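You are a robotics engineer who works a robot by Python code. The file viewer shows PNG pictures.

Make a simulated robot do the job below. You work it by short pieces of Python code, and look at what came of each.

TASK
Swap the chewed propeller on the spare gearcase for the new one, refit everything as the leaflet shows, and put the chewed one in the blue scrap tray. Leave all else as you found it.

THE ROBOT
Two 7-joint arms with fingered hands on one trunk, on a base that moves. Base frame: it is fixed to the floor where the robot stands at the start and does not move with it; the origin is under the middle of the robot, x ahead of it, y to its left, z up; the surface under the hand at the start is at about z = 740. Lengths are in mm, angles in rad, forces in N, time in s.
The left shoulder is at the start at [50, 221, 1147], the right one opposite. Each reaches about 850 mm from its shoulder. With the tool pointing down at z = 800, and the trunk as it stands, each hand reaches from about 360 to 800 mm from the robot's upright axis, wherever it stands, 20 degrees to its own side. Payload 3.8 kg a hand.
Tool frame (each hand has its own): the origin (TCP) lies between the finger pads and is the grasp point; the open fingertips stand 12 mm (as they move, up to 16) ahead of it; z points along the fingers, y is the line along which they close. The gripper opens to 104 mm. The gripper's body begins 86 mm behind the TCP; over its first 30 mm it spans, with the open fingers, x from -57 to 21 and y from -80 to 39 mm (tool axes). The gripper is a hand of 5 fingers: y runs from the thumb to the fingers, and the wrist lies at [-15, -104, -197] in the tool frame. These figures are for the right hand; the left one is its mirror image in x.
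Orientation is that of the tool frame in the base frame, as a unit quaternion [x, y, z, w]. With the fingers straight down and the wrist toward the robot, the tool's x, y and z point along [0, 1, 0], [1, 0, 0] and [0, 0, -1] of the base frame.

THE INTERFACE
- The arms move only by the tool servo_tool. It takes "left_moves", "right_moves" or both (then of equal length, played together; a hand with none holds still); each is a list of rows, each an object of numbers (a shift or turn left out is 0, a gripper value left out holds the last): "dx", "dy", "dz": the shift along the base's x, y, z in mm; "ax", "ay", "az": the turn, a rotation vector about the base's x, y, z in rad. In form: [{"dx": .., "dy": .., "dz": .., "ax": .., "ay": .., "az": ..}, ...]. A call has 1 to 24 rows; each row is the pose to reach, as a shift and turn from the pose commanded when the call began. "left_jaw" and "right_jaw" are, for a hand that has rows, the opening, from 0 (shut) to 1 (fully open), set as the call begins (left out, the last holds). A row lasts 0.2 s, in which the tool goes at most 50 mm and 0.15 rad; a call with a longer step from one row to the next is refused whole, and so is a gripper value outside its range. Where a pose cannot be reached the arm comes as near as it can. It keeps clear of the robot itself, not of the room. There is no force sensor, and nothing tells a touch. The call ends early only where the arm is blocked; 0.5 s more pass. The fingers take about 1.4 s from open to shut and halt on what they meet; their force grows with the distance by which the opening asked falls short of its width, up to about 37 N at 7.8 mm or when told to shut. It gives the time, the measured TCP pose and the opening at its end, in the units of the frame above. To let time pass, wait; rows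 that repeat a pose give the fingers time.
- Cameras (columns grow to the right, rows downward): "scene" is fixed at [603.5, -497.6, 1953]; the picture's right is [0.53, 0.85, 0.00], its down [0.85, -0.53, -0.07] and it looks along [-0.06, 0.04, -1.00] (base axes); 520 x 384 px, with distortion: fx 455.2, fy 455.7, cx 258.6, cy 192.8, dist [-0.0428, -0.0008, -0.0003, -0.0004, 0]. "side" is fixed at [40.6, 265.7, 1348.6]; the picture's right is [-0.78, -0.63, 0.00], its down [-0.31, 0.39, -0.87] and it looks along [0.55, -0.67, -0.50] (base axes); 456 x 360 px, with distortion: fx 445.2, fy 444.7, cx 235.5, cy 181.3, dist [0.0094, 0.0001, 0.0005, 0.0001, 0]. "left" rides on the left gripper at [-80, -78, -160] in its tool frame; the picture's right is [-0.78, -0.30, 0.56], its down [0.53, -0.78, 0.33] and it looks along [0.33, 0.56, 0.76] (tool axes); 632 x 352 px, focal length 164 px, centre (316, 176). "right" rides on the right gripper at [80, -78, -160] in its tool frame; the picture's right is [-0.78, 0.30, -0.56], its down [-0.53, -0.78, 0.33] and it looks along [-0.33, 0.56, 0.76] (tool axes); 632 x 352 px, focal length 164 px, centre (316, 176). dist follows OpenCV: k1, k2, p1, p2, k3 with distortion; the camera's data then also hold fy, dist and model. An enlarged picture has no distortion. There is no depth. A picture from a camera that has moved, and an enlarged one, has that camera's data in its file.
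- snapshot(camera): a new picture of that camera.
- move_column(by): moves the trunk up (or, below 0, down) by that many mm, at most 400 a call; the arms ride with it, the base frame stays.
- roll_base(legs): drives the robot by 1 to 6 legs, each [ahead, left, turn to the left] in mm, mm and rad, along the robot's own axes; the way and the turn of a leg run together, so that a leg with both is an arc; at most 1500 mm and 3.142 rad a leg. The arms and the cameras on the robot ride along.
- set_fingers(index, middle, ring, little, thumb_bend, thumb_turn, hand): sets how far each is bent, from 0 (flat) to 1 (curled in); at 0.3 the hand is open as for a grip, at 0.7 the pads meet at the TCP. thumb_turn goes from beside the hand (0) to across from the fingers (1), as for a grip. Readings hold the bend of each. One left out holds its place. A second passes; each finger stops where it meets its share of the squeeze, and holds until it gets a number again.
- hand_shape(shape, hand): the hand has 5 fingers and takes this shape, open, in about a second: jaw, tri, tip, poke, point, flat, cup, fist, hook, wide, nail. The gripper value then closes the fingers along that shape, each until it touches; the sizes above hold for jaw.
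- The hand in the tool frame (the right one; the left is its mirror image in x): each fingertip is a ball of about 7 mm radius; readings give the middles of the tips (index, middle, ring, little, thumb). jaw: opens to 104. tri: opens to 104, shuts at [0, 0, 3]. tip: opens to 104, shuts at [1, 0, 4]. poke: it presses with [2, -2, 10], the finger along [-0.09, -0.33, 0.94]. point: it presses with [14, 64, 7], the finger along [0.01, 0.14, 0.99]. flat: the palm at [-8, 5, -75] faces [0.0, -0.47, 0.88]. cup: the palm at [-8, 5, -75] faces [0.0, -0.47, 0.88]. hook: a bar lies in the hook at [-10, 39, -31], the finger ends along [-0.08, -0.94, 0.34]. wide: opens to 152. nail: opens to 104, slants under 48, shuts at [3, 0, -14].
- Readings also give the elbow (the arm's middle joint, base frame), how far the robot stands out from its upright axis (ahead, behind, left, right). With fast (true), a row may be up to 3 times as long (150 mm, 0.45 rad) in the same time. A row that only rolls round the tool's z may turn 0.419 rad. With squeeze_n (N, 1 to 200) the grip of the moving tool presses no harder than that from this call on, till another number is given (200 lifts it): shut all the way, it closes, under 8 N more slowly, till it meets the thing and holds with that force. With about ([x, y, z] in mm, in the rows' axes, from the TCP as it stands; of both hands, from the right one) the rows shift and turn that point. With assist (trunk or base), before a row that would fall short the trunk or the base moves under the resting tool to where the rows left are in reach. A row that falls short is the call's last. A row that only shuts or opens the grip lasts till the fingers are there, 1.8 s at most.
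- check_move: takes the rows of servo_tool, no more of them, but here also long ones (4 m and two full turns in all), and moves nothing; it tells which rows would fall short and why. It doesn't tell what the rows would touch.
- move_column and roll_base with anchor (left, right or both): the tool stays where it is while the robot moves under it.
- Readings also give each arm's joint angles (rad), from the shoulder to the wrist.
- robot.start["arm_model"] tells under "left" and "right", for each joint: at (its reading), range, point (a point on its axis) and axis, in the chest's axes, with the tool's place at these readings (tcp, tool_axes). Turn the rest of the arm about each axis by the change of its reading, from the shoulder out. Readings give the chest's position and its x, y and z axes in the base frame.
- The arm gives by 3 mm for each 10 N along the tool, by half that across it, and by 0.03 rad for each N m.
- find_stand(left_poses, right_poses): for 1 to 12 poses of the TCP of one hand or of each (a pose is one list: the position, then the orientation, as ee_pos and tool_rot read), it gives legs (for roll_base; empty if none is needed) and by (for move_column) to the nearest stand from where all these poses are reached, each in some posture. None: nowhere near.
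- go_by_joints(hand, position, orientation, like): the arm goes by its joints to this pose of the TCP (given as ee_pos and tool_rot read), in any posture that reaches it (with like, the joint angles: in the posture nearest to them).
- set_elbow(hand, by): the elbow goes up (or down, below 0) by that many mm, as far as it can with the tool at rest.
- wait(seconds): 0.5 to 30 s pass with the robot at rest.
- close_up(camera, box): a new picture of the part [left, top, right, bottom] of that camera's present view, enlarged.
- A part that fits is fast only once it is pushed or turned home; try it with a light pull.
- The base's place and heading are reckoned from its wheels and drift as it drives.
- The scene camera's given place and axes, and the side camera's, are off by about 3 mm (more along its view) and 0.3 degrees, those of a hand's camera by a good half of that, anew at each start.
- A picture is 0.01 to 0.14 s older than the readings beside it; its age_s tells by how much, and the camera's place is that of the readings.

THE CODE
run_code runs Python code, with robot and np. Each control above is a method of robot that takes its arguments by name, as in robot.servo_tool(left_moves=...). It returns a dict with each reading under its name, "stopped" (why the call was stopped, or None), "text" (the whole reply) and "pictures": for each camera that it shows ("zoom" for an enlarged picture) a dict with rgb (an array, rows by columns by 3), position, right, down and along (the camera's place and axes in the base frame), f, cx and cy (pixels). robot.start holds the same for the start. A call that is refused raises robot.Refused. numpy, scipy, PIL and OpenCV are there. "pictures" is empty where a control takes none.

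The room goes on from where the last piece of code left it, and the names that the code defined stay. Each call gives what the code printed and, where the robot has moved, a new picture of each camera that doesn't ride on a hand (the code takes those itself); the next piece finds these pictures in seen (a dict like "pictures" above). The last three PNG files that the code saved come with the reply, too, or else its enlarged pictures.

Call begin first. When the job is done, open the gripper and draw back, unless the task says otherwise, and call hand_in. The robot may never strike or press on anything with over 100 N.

Request:
begin()

```text
The code runs in /workdir/runs/start0.
t: 0.0
left_ee_pos: [544.3, -30.1, 1094.1]
left_tool_rot: [0.707, 0.707, 0.0, 0.0]
left_grip_width: 103.6
left_shape: jaw
left_bend: [0.3, 0.3, 0.3, 0.3, 0.3, 0.97]
left_fingertips: [[-6.7, 57.6, 3.0], [11.9, 59.6, 4.4], [27.9, 60.2, 0.0], [43.1, 56.1, -19.2], [0.0, -59.0, 1.3]]
left_joint angles: [1.367, 0.01, -0.728, 1.595, 0.421, -2.009, 0.826]
left_elbow: [332.0, 204.8, 1068.8]
right_ee_pos: [367.6, -460.3, 1177.1]
right_tool_rot: [0.707, 0.707, 0.0, 0.0]
right_grip_width: 103.6
right_shape: jaw
right_bend: [0.3, 0.3, 0.3, 0.3, 0.3, 0.97]
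right_fingertips: [[5.7, 58.3, 3.6], [-9.9, 58.8, 4.2], [-28.2, 58.9, 0.2], [-42.2, 57.0, -19.0], [-0.6, -58.7, 1.9]]
right_joint angles: [0.374, 1.325, 0.728, 1.929, 1.456, -1.929, 0.201]
right_elbow: [81.7, -508.9, 1101.0]
trunk travel left (down, up): [-225.0, 231.0]
robot x, y, heading: [-1.4, 1.4, 0.001]
stands out: [619.0, 316.0, 295.0, 572.0]
chest position: [10.5, -0.3, 1152.9]
chest axes: [[0.99, 0.0, -0.1411], [0.0, 1.0, 0.0001], [0.1411, -0.0001, 0.99]]
at 0 s; pictures: scene, side
```

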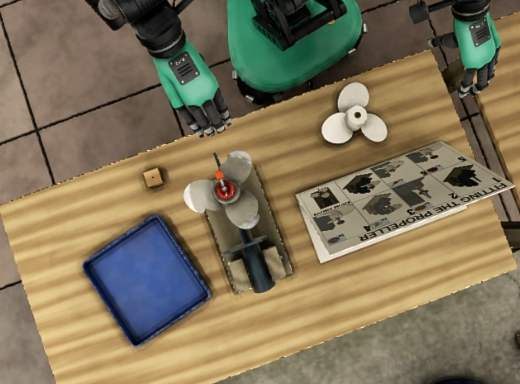

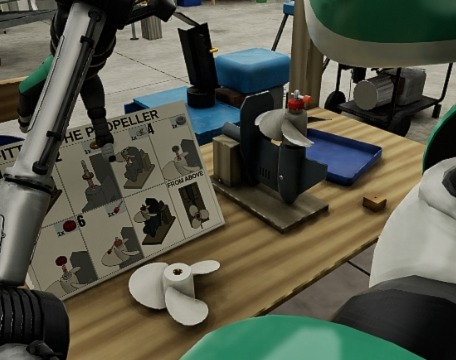

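```python
from PIL import Image
import cv2
def sv(p,name): Image.fromarray(p['rgb']).save(name)
r=robot.close_up(camera='side',box=[0,100,230,300]); print(r['text']); sv(r['pictures']['zoom'],'a.png')
print({k:v for k,v in r['pictures']['zoom'].items() if k!='rgb'}, r['pictures']['zoom']['rgb'].shape)
r=robot.close_up(camera='scene',box=[290,130,520,270]); sv(r['pictures']['zoom'],'b.png')
r=robot.close_up(camera='side',box=[200,70,360,240]); sv(r['pictures']['zoom'],'c.png')
print(robot.start.keys())
```

```text
1.80 times; it has an f, cx and cy of its own
{'position': array([  40.6,  265.7, 1348.6]), 'right': array([-0.7777, -0.6286,  0.    ]), 'down': array([-0.3133,  0.3876, -0.867 ]), 'along': array([ 0.545 , -0.6743, -0.4984]), 'f': 800.2, 'cx': 422.8, 'cy': 146.2, 'age_s': 0.09} (360, 456, 3)
dict_keys(['stopped', 'text', 't', 'left_ee_pos', 'left_tool_rot', 'left_grip_width', 'left_shape', 'left_bend', 'left_fingertips', 'left_joint angles', 'left_elbow', 'right_ee_pos', 'right_tool_rot', 'right_grip_width', 'right_shape', 'right_bend', 'right_fingertips', 'right_joint angles', 'right_elbow', 'trunk travel left (down, up)', 'robot x, y, heading', 'stands out', 'chest position', 'chest axes', 'pictures', 'arm_model'])
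at 0 s; pictures: a.png, b.png, c.png
```

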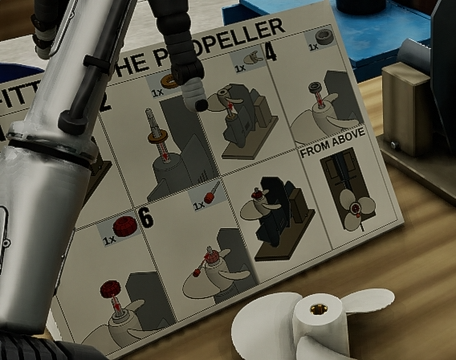

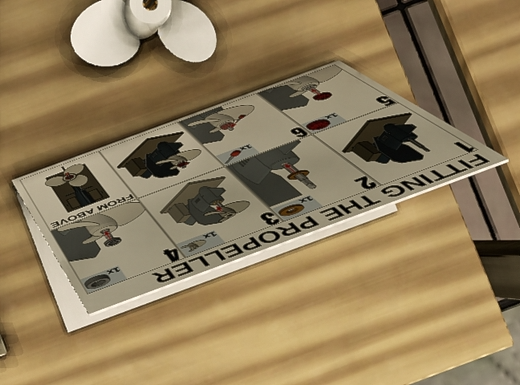

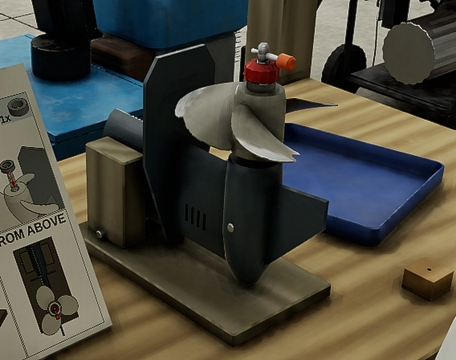

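```python
def zoom(cam,box,name,scale=1):
    r=robot.close_up(camera=cam,box=box); p=r['pictures']['zoom']
    im=Image.fromarray(p['rgb'])
    if scale!=1: im=im.resize((int(im.width*scale),int(im.height*scale)),Image.LANCZOS)
    im.save(name); return p
zoom('side',[55,115,135,215],'a.png',2)
zoom('side',[120,110,210,200],'b.png',2)
p=zoom('side',[260,80,336,140],'c.png',2)
```

```text
at 0 s; pictures: a.png, b.png, c.png
```

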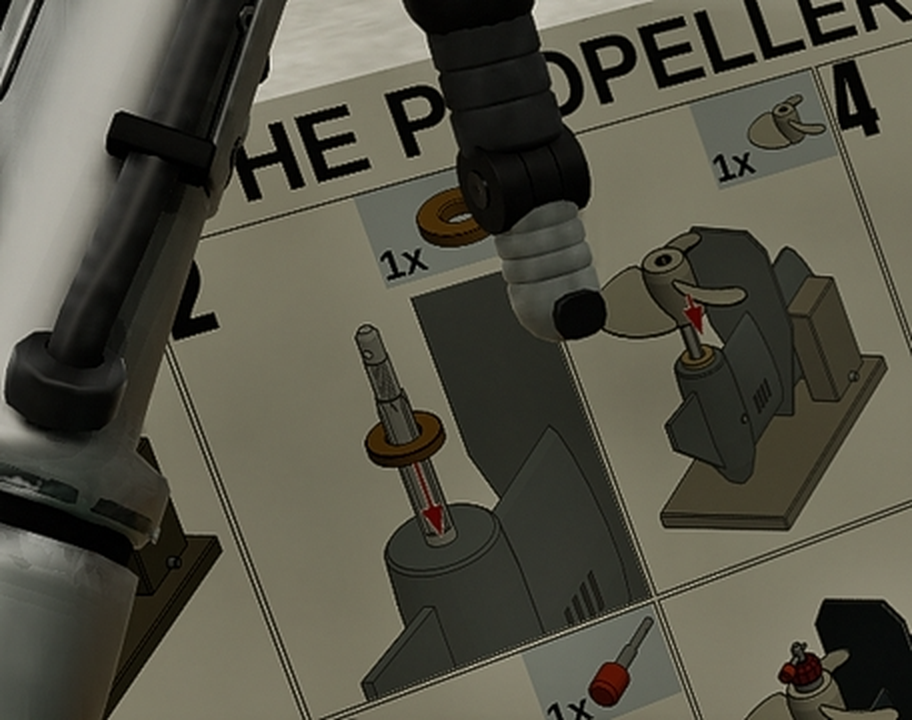

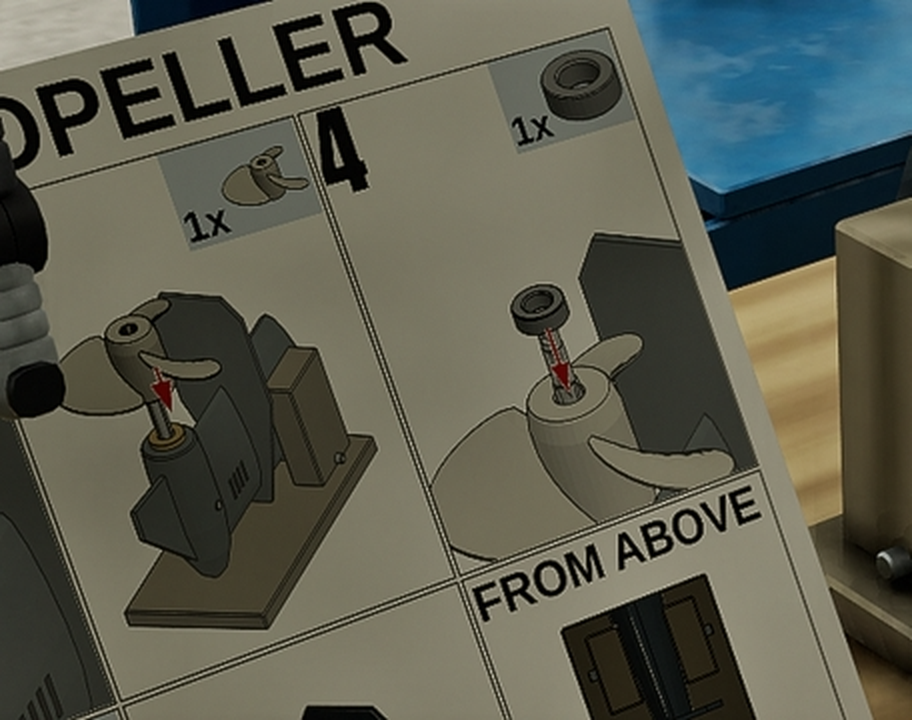

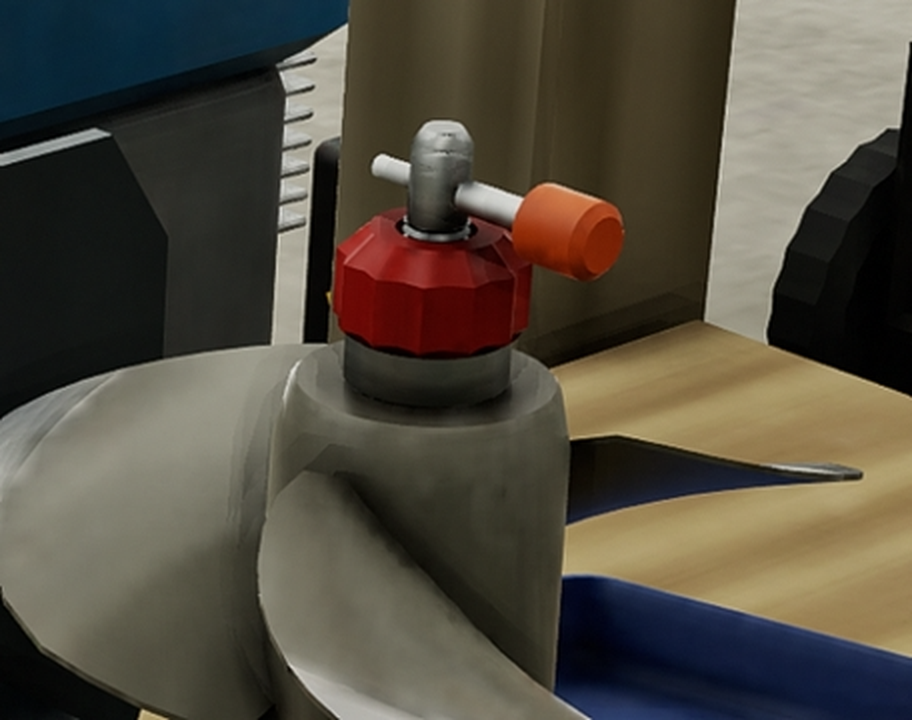

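```python
zoom('side',[30,195,130,285],'a.png',2)
zoom('side',[120,165,220,255],'b.png',2)
p=zoom('scene',[180,145,270,235],'c.png',2)
```

```text
at 0 s; pictures: a.png, b.png, c.png
```

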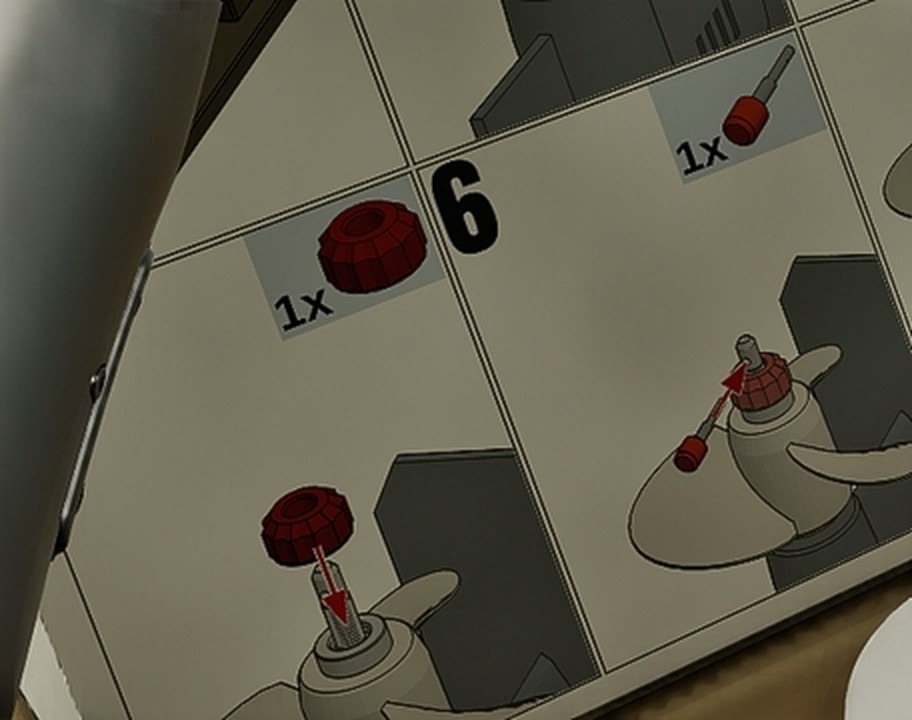

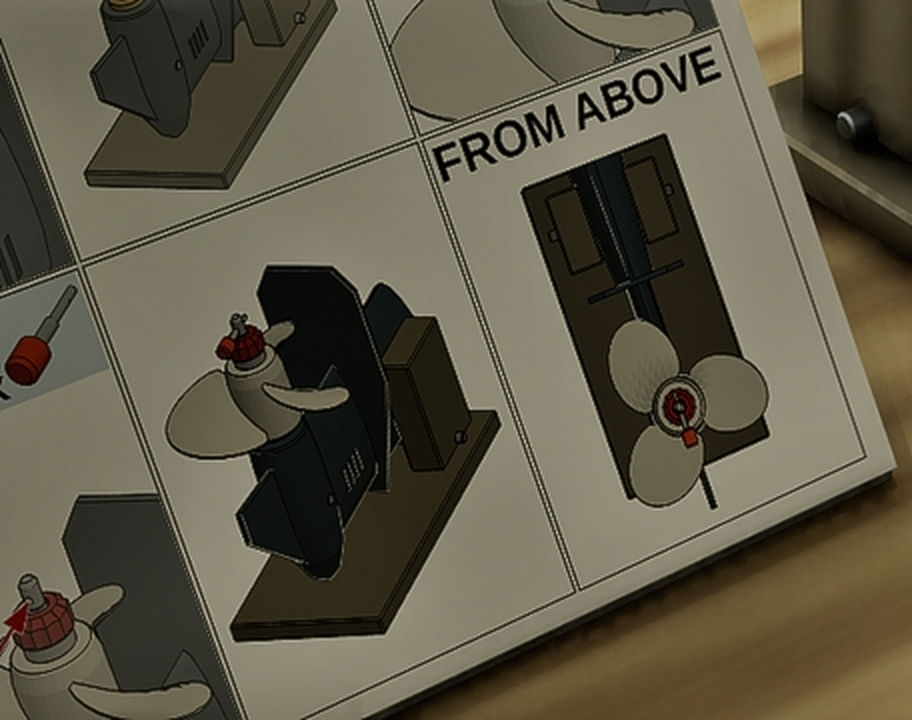

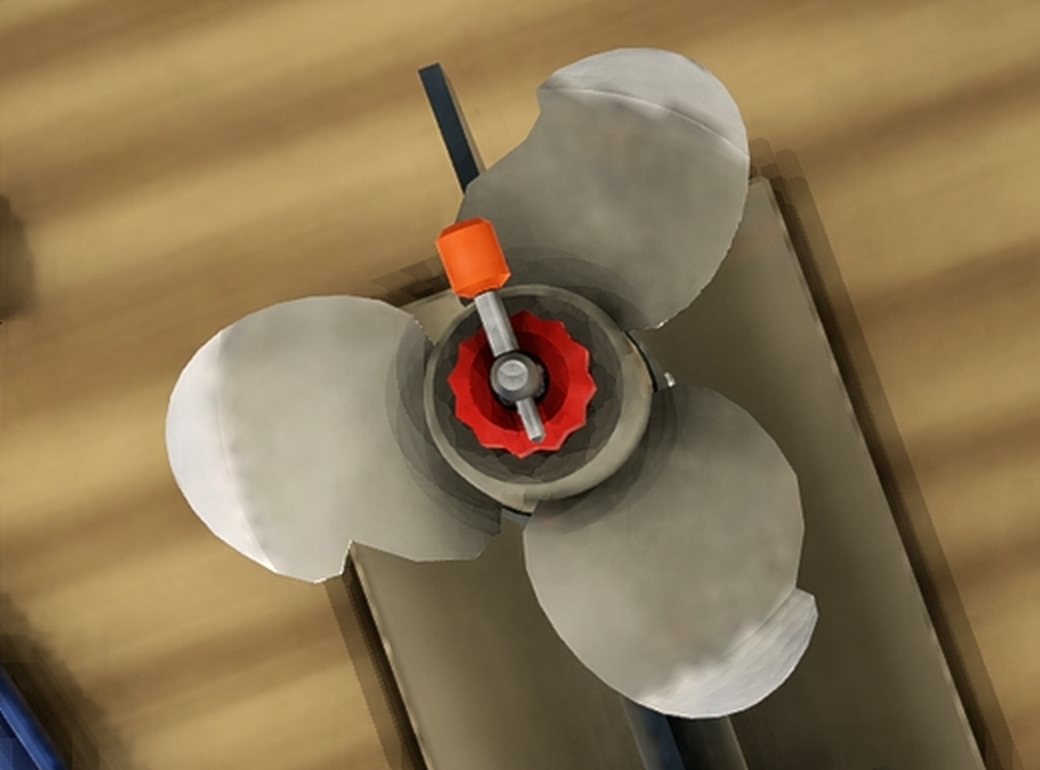

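```python
zoom('scene',[130,155,178,203],'a.png',1.5)
zoom('scene',[310,70,400,160],'b.png',2)
zoom('side',[120,240,230,340],'c.png',2)
```

```text
at 0 s; pictures: a.png, b.png, c.png
```

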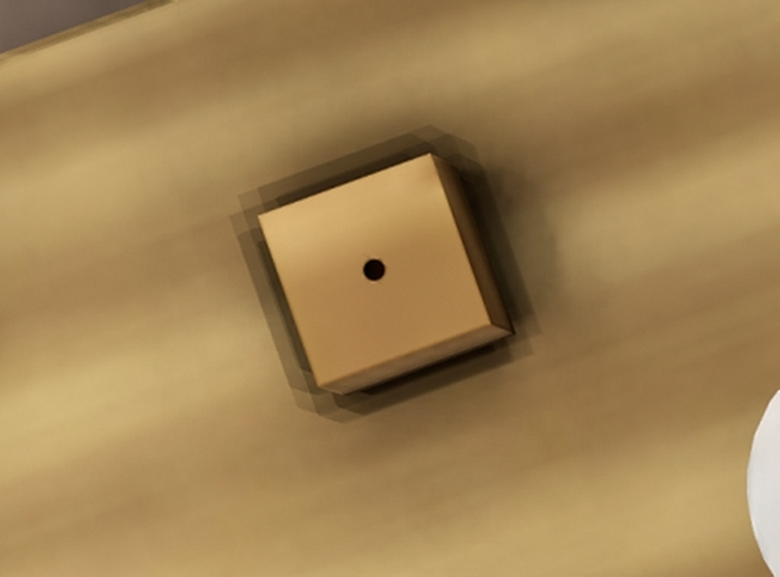

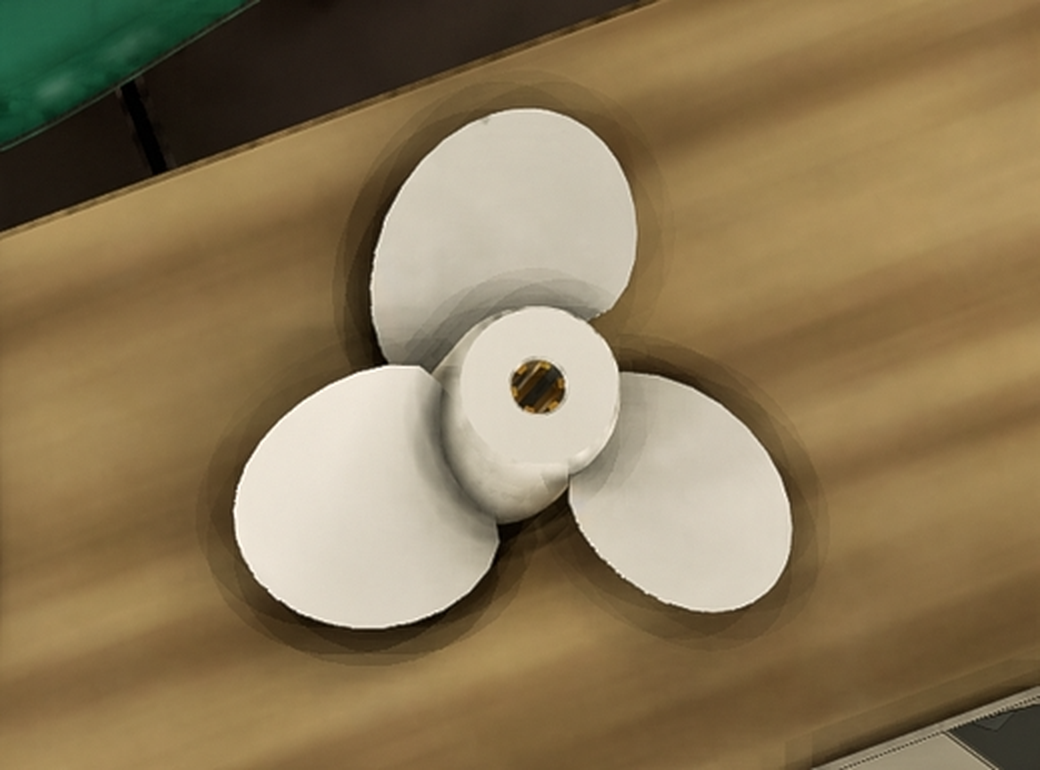

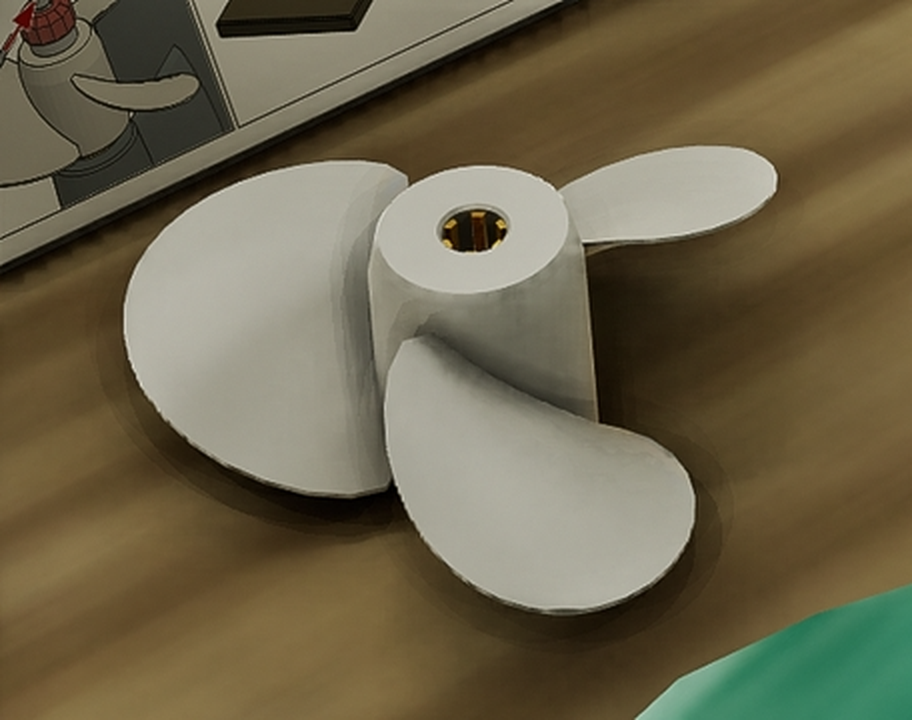

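```python
def snap(cam,name,scale=1):
    r=robot.snapshot(camera=cam); p=r['pictures'][cam]
    im=Image.fromarray(p['rgb'])
    if scale!=1: im=im.resize((int(im.width*scale),int(im.height*scale)),Image.LANCZOS)
    im.save(name); return p
pl=snap('left','a.png',2); pr=snap('right','b.png',2)
zoom('scene',[410,145,515,215],'c.png',2)
print({k:v for k,v in pr.items() if k!='rgb'})
print({k:v for k,v in robot.start['pictures']['scene'].items() if k!='rgb'})
print(robot.start['arm_model'])
```

```text
{'position': array([ 290.5, -382. , 1337.6]), 'right': array([ 0.2972, -0.7762,  0.5561]), 'down': array([-0.7768, -0.5352, -0.3317]), 'along': array([ 0.5551, -0.3334, -0.762 ]), 'f': 163.8, 'cx': 316.0, 'cy': 176.0, 'age_s': 0.036}
{'position': array([ 603.5, -497.6, 1953. ]), 'right': array([0.5307, 0.8476, 0.    ]), 'down': array([ 0.8455, -0.5294, -0.0689]), 'along': array([-0.0584,  0.0365, -0.9976]), 'f': 455.2, 'cx': 258.6, 'cy': 192.8, 'fy': 455.7, 'dist': array([-0.0428, -0.0008, -0.0003, -0.0004,  0.    ]), 'model': 'radial', 'age_s': 0.067}
{'left': {'at': [1.36607, 0.00995, -0.72815, 1.59593, 0.4208, -2.00905, 0.82554], 'range': [[-1.15192, 2.96706], [-0.40143, 2.56563], [-2.56563, 2.56563], [0.03491, 2.51327], [-2.86234, 2.86234], [-2.00713, 2.00713], [-3.00197, 3.00197]], 'point': [[39.7, 152.2, 0.2], [39.7, 221.3, 0.2], [125.5, 222.1, -17.6], [330.3, 204.5, -37.5], [373.4, 134.4, 34.1], [403.1, -14.0, 197.9], [442.1, -13.9, 159.1]], 'axis': [[0.0, -1.0, 0.0001], [0.2031, 0.0001, 0.9792], [-0.9791, -0.0099, 0.2031], [-0.1279, -0.7464, -0.653], [-0.1333, 0.6654, -0.7345], [-0.5182, -0.6785, -0.5207], [-0.7084, -0.0006, 0.7058]], 'slides': [False, False, False, False, False, False, False], 'tcp': [534.3, -28.9, 17.3], 'tool_axes': [[-0.0009, 1.0, 0.0], [0.99, 0.0009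, 0.141], [0.141, 0.0002, -0.99]]}, 'right': {'at': [0.37298, 1.32418, 0.7271, 1.92807, 1.45526, -1.92772, 0.20124], 'range': [[-1.15192, 2.96706], [-0.40143, 2.56563], [-2.56563, 2.56563], [0.03491, 2.51327], [-2.86234, 2.86234], [-2.00713, 2.00713], [-3.00197, 3.00197]], 'point': [[39.7, -151.9, 0.2], [39.7, -220.9, 0.3], [47.5, -305.9, -19.6], [79.3, -508.9, -40.3], [128.6, -517.8, 56.6], [217.9, -476.0, 256.7], [256.8, -476.1, 217.8]], 'axis': [[0.0, -1.0, 0.0001], [-0.9312, 0.0, -0.3646], [0.089, -0.9698, -0.2272], [-0.8831, -0.1823, 0.4323], [0.4004, 0.1873, 0.897], [0.141, -0.9798, 0.1417], [0.7084, -0.0001, -0.7058]], 'slides': [False, False, False, False, False, False, False], 'tcp': [349.1, -461.1, 76.1], 'tool_axes': [[0.0, 1.0, -0.0001], [0.99, 0.0, 0.141], [0.141, -0.0001, -0.99]]}}
at 0 s; pictures: a.png, b.png, c.png
```

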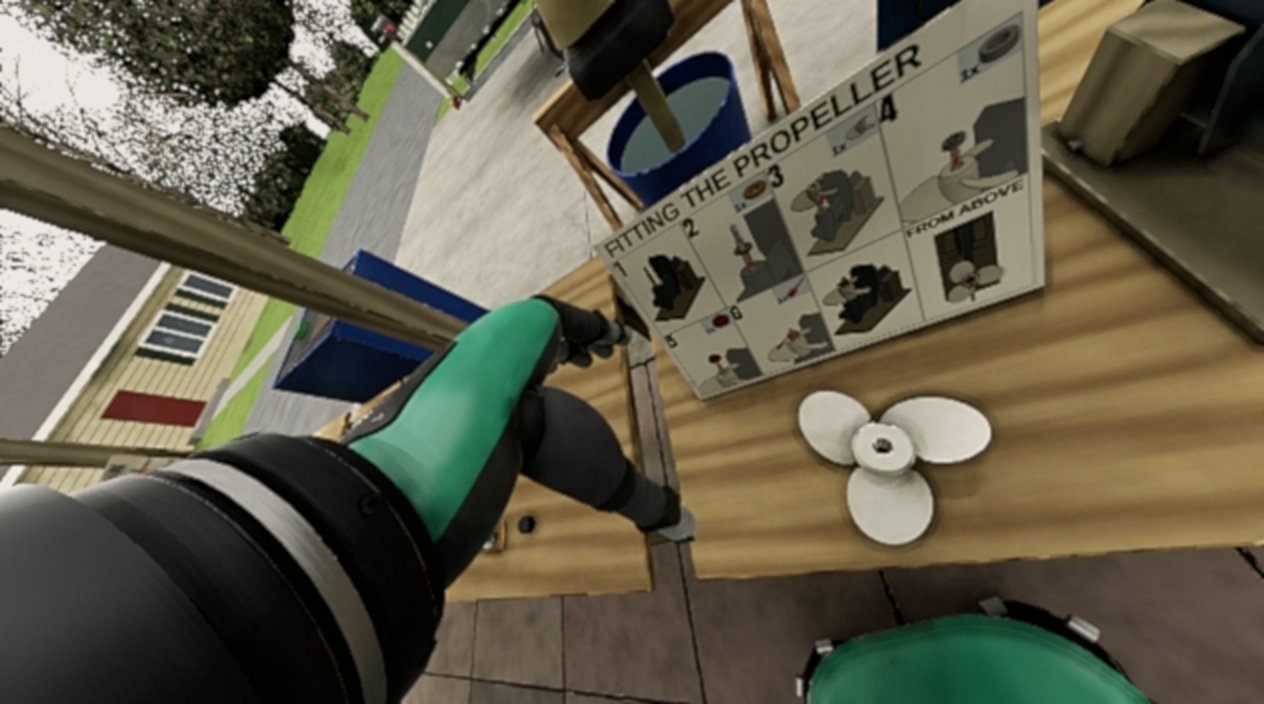

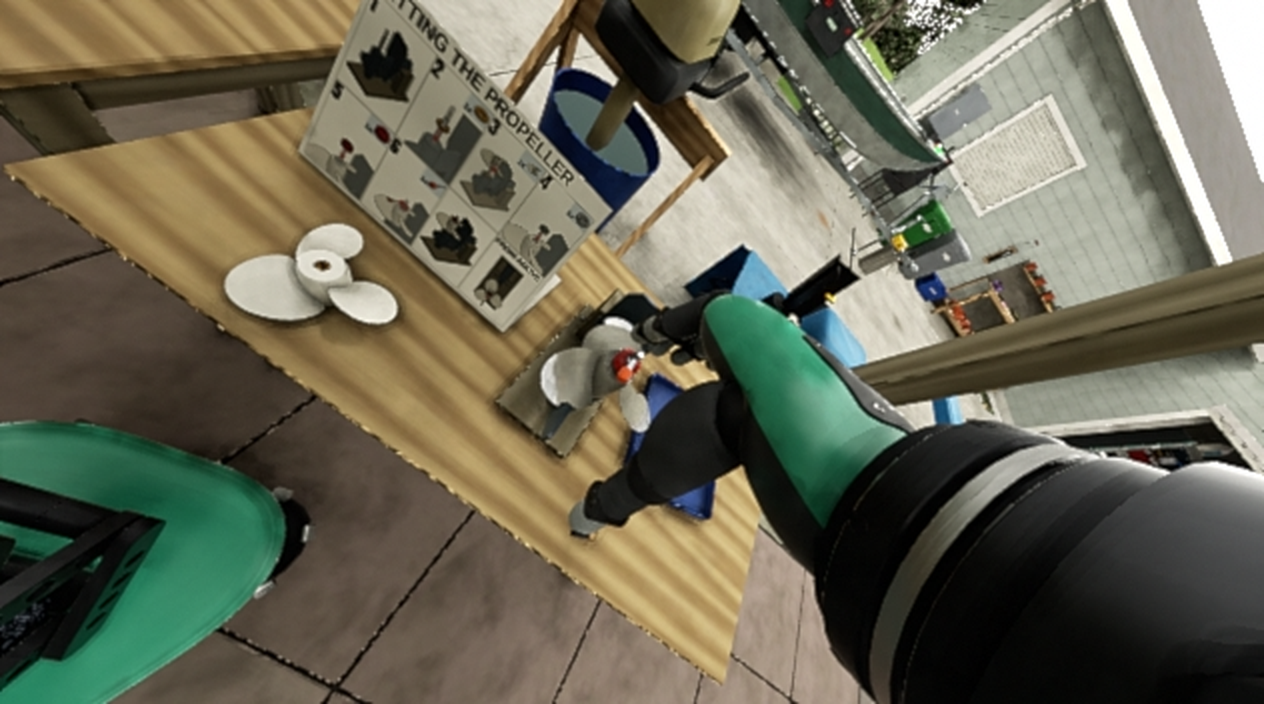

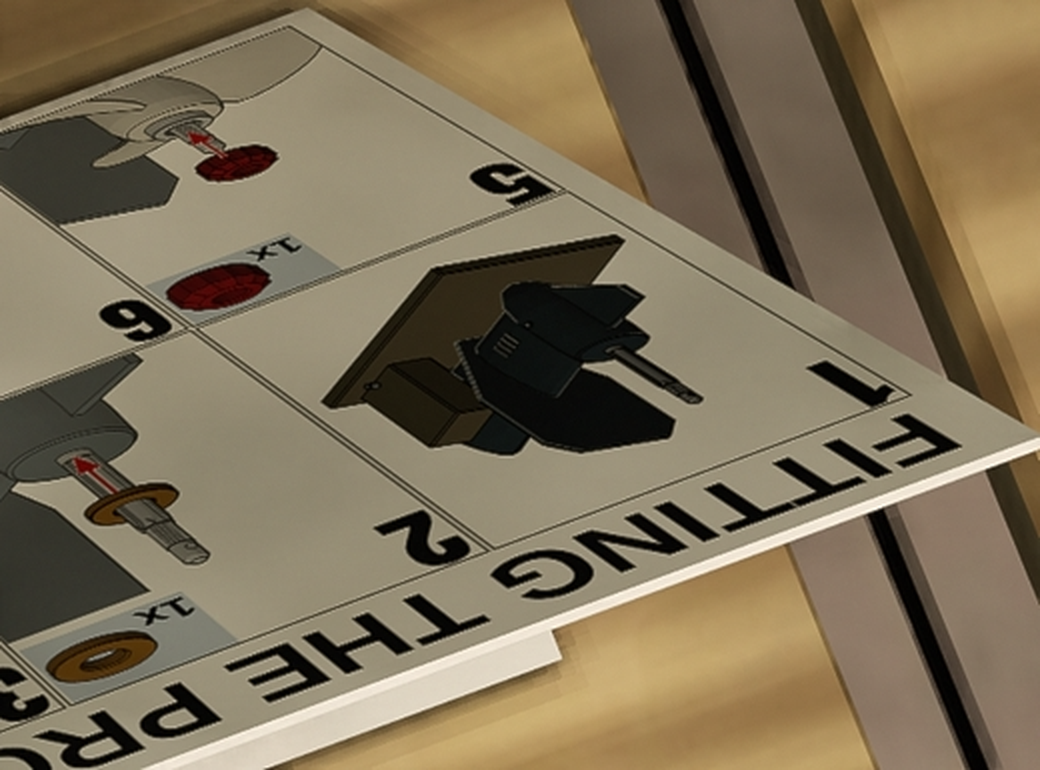

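```python
from scipy.spatial.transform import Rotation as Rot
np.set_printoptions(precision=2,suppress=True,linewidth=160)
def ray(p,u,v,scale=1):
    # u,v in saved picture coords (with scale)
    u=(u+0.5)/scale-0.5; v=(v+0.5)/scale-0.5
    if p.get('dist') is not None and np.any(np.array(p['dist'])!=0):
        K=np.array([[p['f'],0,p['cx']],[0,p.get('fy',p['f']),p['cy']],[0,0,1.]])
        x,y=cv2.undistortPoints(np.array([[[u,v]]],float),K,np.array(p['dist'],float))[0,0]
    else:
        x=(u-p['cx'])/p['f']; y=(v-p['cy'])/p['f']
    d=np.array(p['along'])+x*np.array(p['right'])+y*np.array(p['down'])
    return np.array(p['position'],float),d/np.linalg.norm(d)
def tri(*rays):
    A=np.zeros((3,3));b=np.zeros(3)
    for o,d in rays:
        M=np.eye(3)-np.outer(d,d);A+=M;b+=M@o
    X=np.linalg.solve(A,b)
    return X,[float(round(np.linalg.norm(np.cross(X-o,d)),2)) for o,d in rays]
def atz(r,z):
    o,d=r; return o+d*(z-o[2])/d[2]
def proj(p,X,scale=1):
    X=np.array(X,float)-p['position']
    z=X@p['along']; x=X@p['right']/z; y=X@p['down']/z
    if p.get('dist') is not None:
        k=p['dist']; r2=x*x+y*y; s=1+k[0]*r2+k[1]*r2*r2; x*=s;y*=s
    u=p['cx']+p['f']*x; v=p['cy']+p.get('fy',p['f'])*y
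    return np.array([(u+0.5)*scale-0.5,(v+0.5)*scale-0.5])
PS=robot.start['pictures']
def zat(cam,X,half_mm,name,scale=2):
    p0=PS[cam] if cam in('scene','side') else robot.snapshot(camera=cam)['pictures'][cam]
    c=proj(p0,X); dist=(np.array(X)-p0['position'])@p0['along']
    H,W=p0['rgb'].shape[:2]
    h=half_mm*p0['f']/dist; w=h*W/H
    box=[c[0]-w,c[1]-h,c[0]+w,c[1]+h]
    box=[int(round(max(0,box[0]))),int(round(max(0,box[1]))),int(round(min(W,box[2]))),int(round(min(H,box[3])))]
    return zoom(cam,box,name,scale)
z1=zoom('scene',[205,165,249,205],'a.png',2)
z2=zoom('side',[274,82,320,122],'b.png',2)
print(z1['f'],z2['f'])
```

```text
4383.7 3993.1
at 0 s; pictures: a.png, b.png
```

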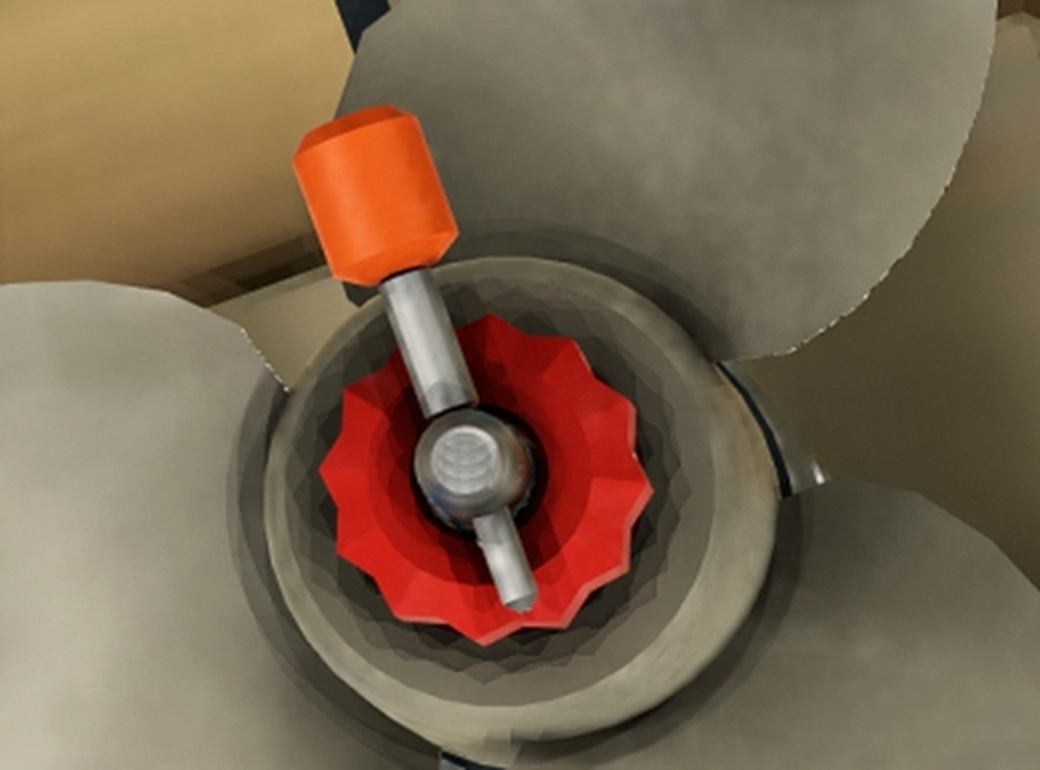

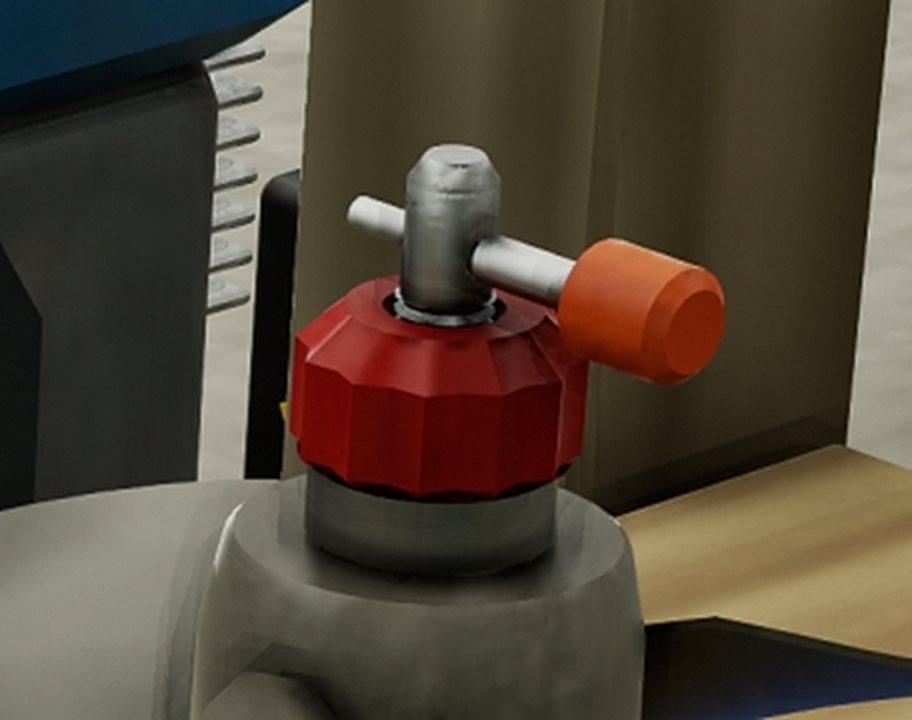

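```python
top=tri(ray(z1,465,460,2),ray(z2,455,155,2));print('shaft top',top)
print('pin tip',tri(ray(z1,520,606,2),ray(z2,356,212,2)))
print('knob end',tri(ray(z1,347,120,2),ray(z2,696,330,2)))
print('knob inner',tri(ray(z1,404,275,2),ray(z2,570,287,2)))
T0=top[0]
print('mm/px scene', np.linalg.norm(T0-z1['position'])/z1['f']/2,'side',(T0-z2['position'])@z2['along']/z2['f']/2)
def zline(p,u,v,xy,scale):
    o,d=ray(p,u,v,scale); t=((np.array(xy)-o[:2])@d[:2])/(d[:2]@d[:2]); return o+t*d
for n,(u,v) in dict(nuttop=(444,303),nutsh=(440,350),nutbot=(435,455),hubtop=(430,537),pin=(450,247)).items(): print(n,zline(z2,u,v,T0[:2],2))
z3=zoom('scene',[335,95,379,135],'a.png',2)
z4=zoom('side',[154,255,200,295],'b.png',2)
z5=zoom('side',[350,180,400,222],'c.png',2)
```

```text
shaft top (array([ 507.91, -518.26, 1048.7 ]), [0.62, 0.62])
pin tip (array([ 522.87, -521.66, 1037.71]), [0.68, 0.68])
knob end (array([ 469.77, -510.2 , 1038.12]), [0.59, 0.59])
knob inner (array([ 487.54, -513.3 , 1038.54]), [1.34, 1.34])
mm/px scene 0.10374495644196463 side 0.1167991333479925
nuttop [ 508.49 -517.92 1030.61]
nutsh [ 508.56 -517.88 1024.81]
nutbot [ 508.31 -518.02 1011.75]
hubtop [ 508.22 -518.07 1001.41]
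pin [ 508.29 -518.04 1037.48]
at 0 s; pictures: a.png, b.png, c.png
```

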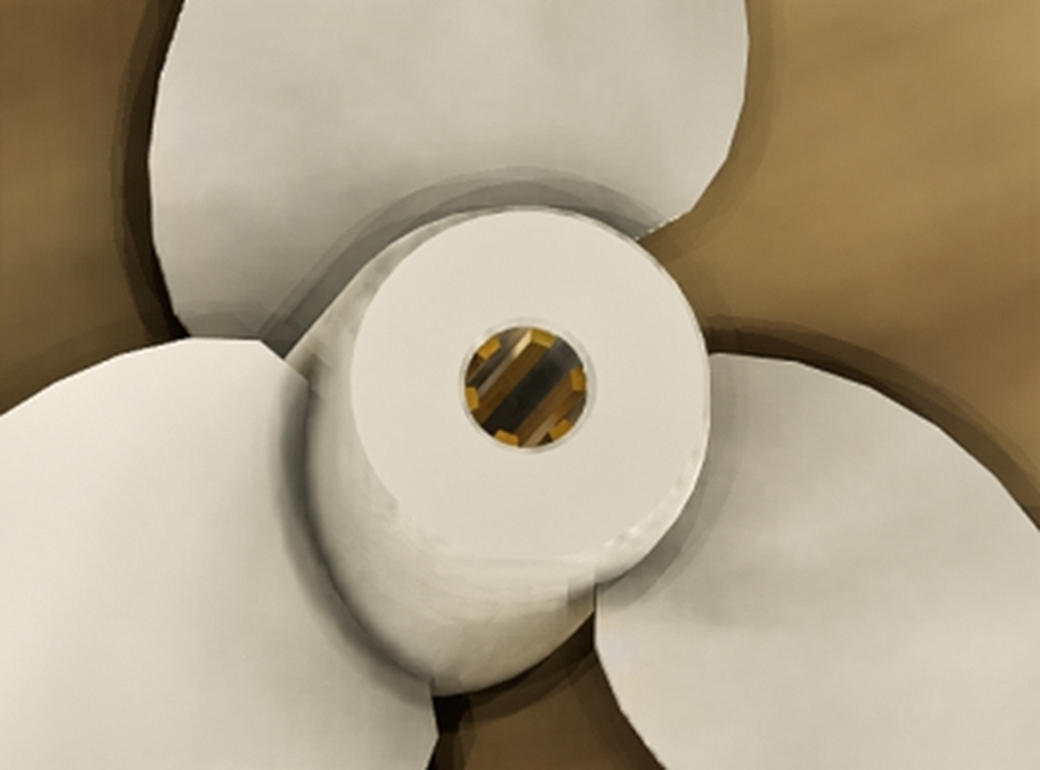

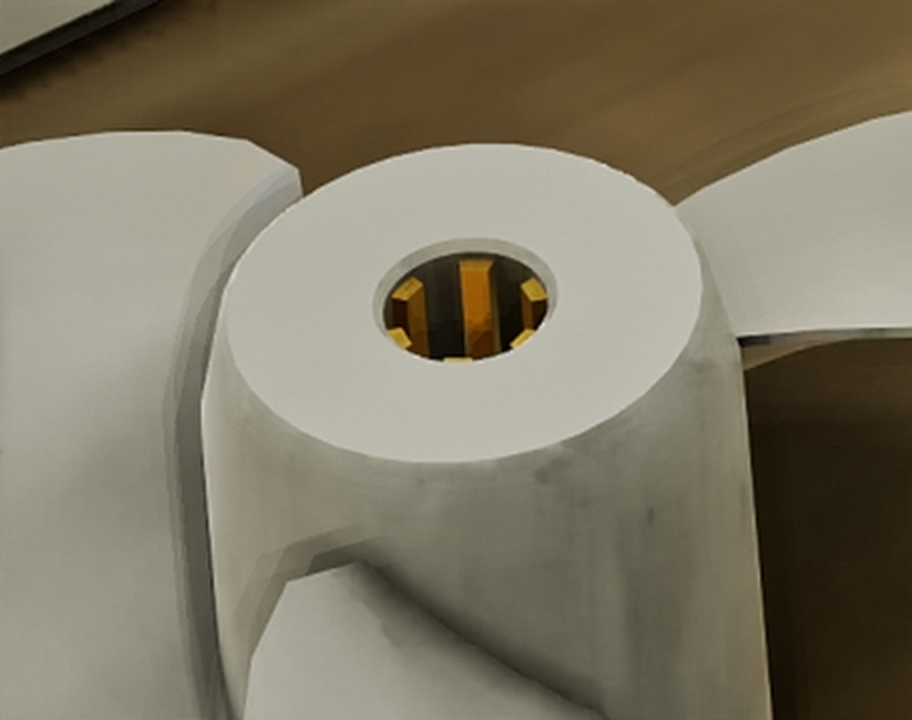

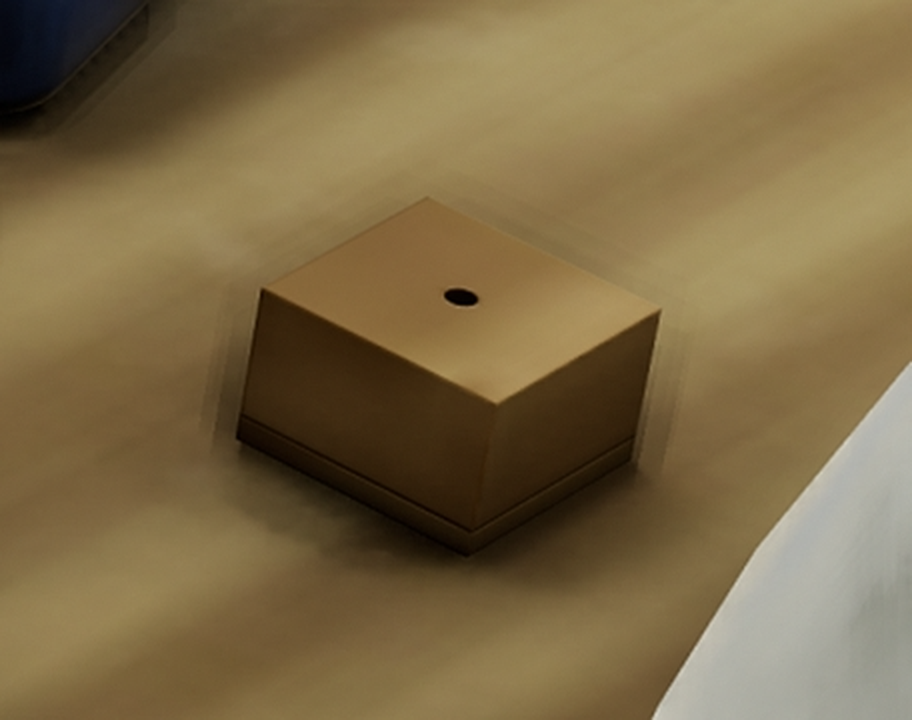

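```python
NP=tri(ray(z3,527,385,2),ray(z4,465,300,2));print('new prop top',NP)
print('mm/px', (NP[0]-z3['position'])@z3['along']/z3['f']/2,(NP[0]-z4['position'])@z4['along']/z4['f']/2)
z6=zoom('scene',[130,155,178,203],'a.png',1.5)
B=tri(ray(z6,374,269,1.5),ray(z5,461,297,2));print('block hole',B)
c=atz(ray(z5,497,404,2),B[0][2]);print(c, zline(z5,470,556,c[:2],2))
for uv in [(258,215),(432,153),(494,324),(319,387)]: print(atz(ray(z6,*uv,1.5),B[0][2]))
S=PS['scene']
for n,uv,z in [('tray',(158,214),860),('tray',(213,297),860),('tray',(137,347),860),('tray',(81,265),860),('tab',(0,205),830),('tab',(441,48),830),('base',(235,294),840),('base',(295,274),840),('base',(254,165),840)]:
    print(n,atz(ray(S,*uv),z))
zoom('side',[200,80,360,240],'b.png',2)
zoom('scene',[180,145,320,300],'c.png',2)
```

```text
new prop top (array([ 501.34, -138.85,  816.56]), [1.29, 1.29])
mm/px 0.13257303439018545 0.09859786086613123
block hole (array([ 354.6 , -666.81,  773.32]), [1.17, 1.17])
[ 339.8  -642.28  773.32] [ 339.6  -642.35  747.93]
[ 330.09 -682.62  773.32]
[ 338.55 -643.61  773.32]
[ 377.58 -651.52  773.32]
[ 369.18 -690.73  773.32]
tray [ 454.44 -689.67  860.  ]
tray [ 692.14 -680.97  860.  ]
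tray [ 696.84 -896.16  860.  ]
tray [ 460.49 -910.68  860.  ]
tab [  220.33 -1021.31   830.  ]
tab [471.17 136.04 830.  ]
base [ 715.85 -635.36  840.  ]
base [ 752.35 -486.68  840.  ]
base [ 474.26 -430.11  840.  ]
at 0 s; pictures: a.png, b.png, c.png
```

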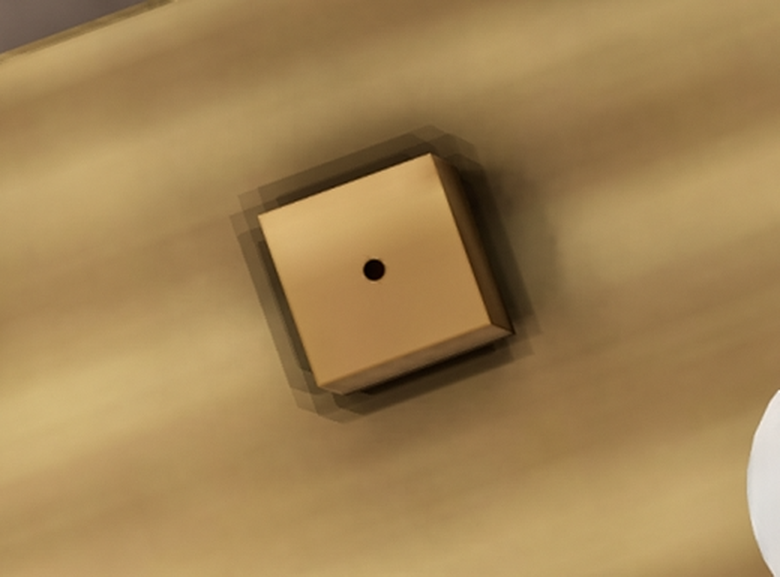

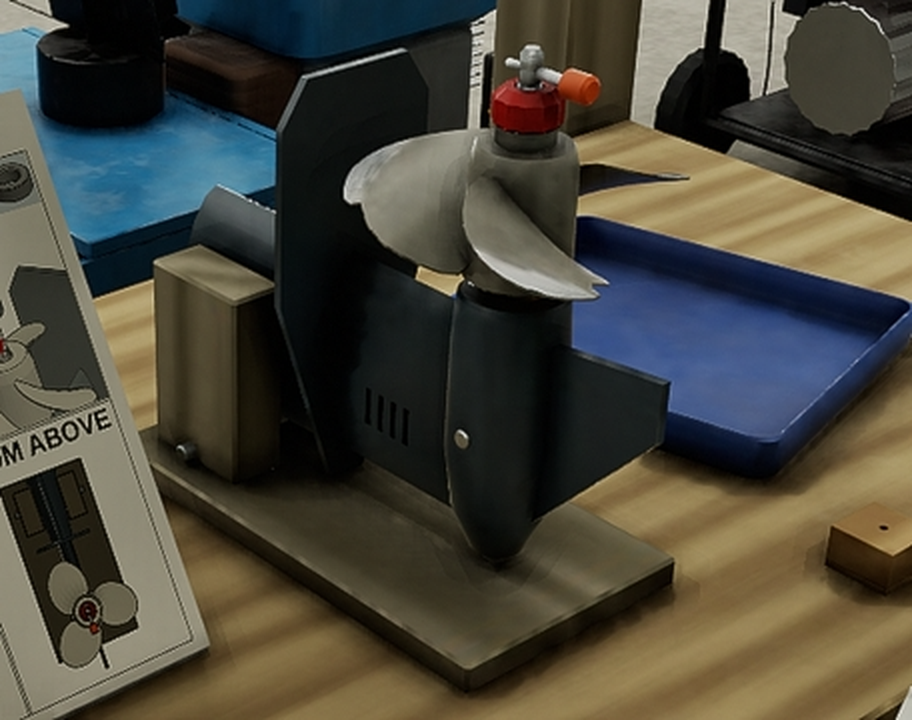

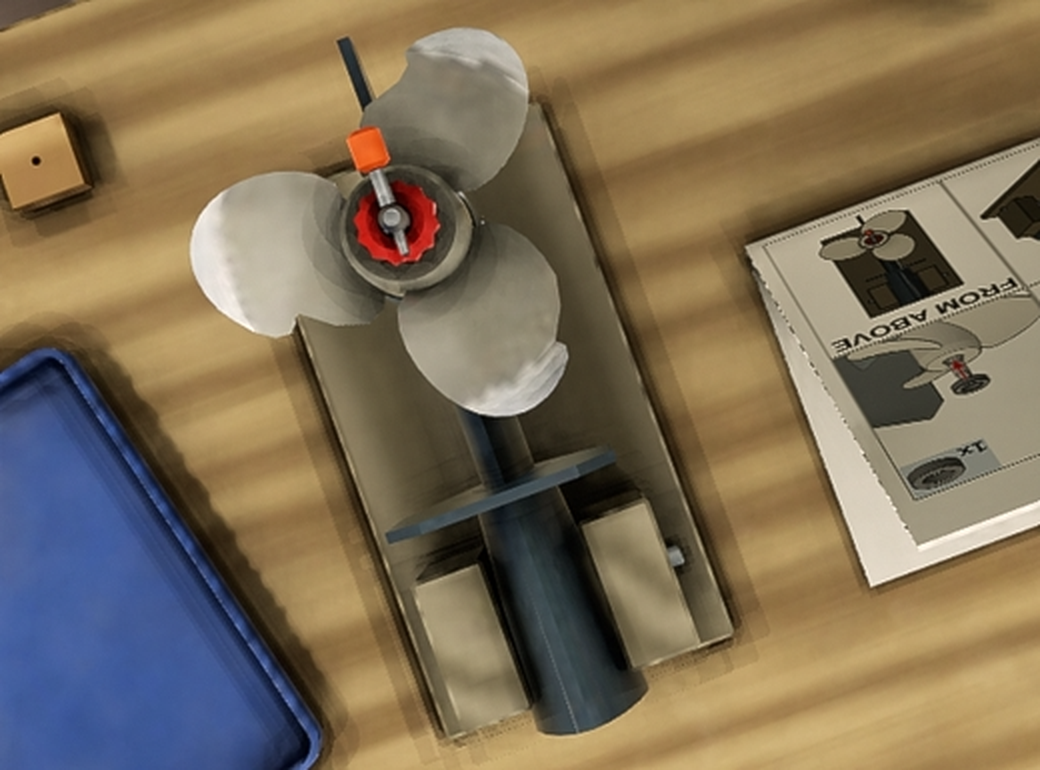

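```python
from scipy.optimize import least_squares
AM=robot.start['arm_model']
def fk(h,q):
    m=AM[h]; R=np.eye(3); t=np.zeros(3); pts=[]
    for i in range(7):
        a=np.array(m['axis'][i]);a=a/np.linalg.norm(a); p=np.array(m['point'][i])
        pts.append(R@p+t)
        Ri=Rot.from_rotvec(a*(q[i]-m['at'][i])).as_matrix()
        t=t+R@(p-Ri@p); R=R@Ri
    return R@np.array(m['tcp'])+t, R@np.array(m['tool_axes']).T, pts
def ik(h,P,Rm,q0,margin=0.03):
    rg=np.array(AM[h]['range']); lo=rg[:,0]+margin; hi=rg[:,1]-margin
    q0=np.clip(q0,lo+1e-4,hi-1e-4)
    def f(q):
        p,R,_=fk(h,q); return np.r_[(p-P),200*Rot.from_matrix(R@Rm.T).as_rotvec(),0.5*(q-q0)]
    s=least_squares(f,q0,bounds=(lo,hi),max_nfev=60)
    return s.x,np.linalg.norm(s.fun[:6])
def Rdown(yaw):  # yaw of tool y axis from base x
    y=np.array([np.cos(yaw),np.sin(yaw),0]);z=np.array([0,0,-1.]);return np.c_[np.cross(y,z),y,z]
import time
t0=time.time()
for (ah,lf,cz,pit) in [(606,-100,1330,0.05),(520,-100,1330,0.05),(606,-400,1330,0.05),(606,-100,1230,0.1),(520,-200,1330,0.05)]:
    Rc=Rot.from_rotvec([0,pit,0]).as_matrix(); c=np.array([5,0,cz])
    res={}
    for sg in (1,-1):
        q=np.array(AM['right']['at'])
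        for a in range(0,200,15):
            q,e=ik('right',Rc.T@(np.array([ah,lf,1020])-c),Rc.T@Rdown(np.radians(30+sg*a)),q)
            if e>1.5: break
        res[sg]=30+sg*(a-15)
    print(ah,lf,cz,res,time.time()-t0)
print(robot.start['text'])
```

```text
606 -100 1330 {1: 105, -1: -90} 4.463621139526367
520 -100 1330 {1: 210, -1: -75} 8.429403305053711
606 -400 1330 {1: 60, -1: -120} 12.272053480148315
606 -100 1230 {1: 105, -1: -60} 15.069239139556885
520 -200 1330 {1: 195, -1: -90} 19.340169429779053
t: 0.0
left_ee_pos: [544.3, -30.1, 1094.1]
left_tool_rot: [0.707, 0.707, 0.0, 0.0]
left_grip_width: 103.6
left_shape: jaw
left_bend: [0.3, 0.3, 0.3, 0.3, 0.3, 0.97]
left_fingertips: [[-6.7, 57.6, 3.0], [11.9, 59.6, 4.4], [27.9, 60.2, 0.0], [43.1, 56.1, -19.2], [0.0, -59.0, 1.3]]
left_joint angles: [1.367, 0.01, -0.728, 1.595, 0.421, -2.009, 0.826]
left_elbow: [332.0, 204.8, 1068.8]
right_ee_pos: [367.6, -460.3, 1177.1]
right_tool_rot: [0.707, 0.707, 0.0, 0.0]
right_grip_width: 103.6
right_shape: jaw
right_bend: [0.3, 0.3, 0.3, 0.3, 0.3, 0.97]
right_fingertips: [[5.7, 58.3, 3.6], [-9.9, 58.8, 4.2], [-28.2, 58.9, 0.2], [-42.2, 57.0, -19.0], [-0.6, -58.7, 1.9]]
right_joint angles: [0.374, 1.325, 0.728, 1.929, 1.456, -1.929, 0.201]
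right_elbow: [81.7, -508.9, 1101.0]
trunk travel left (down, up): [-225.0, 231.0]
robot x, y, heading: [-1.4, 1.4, 0.001]
stands out: [619.0, 316.0, 295.0, 572.0]
chest position: [10.5, -0.3, 1152.9]
chest axes: [[0.99, 0.0, -0.1411], [0.0, 1.0, 0.0001], [0.1411, -0.0001, 0.99]]
at 0 s; pictures: none, as the robot has not moved
```

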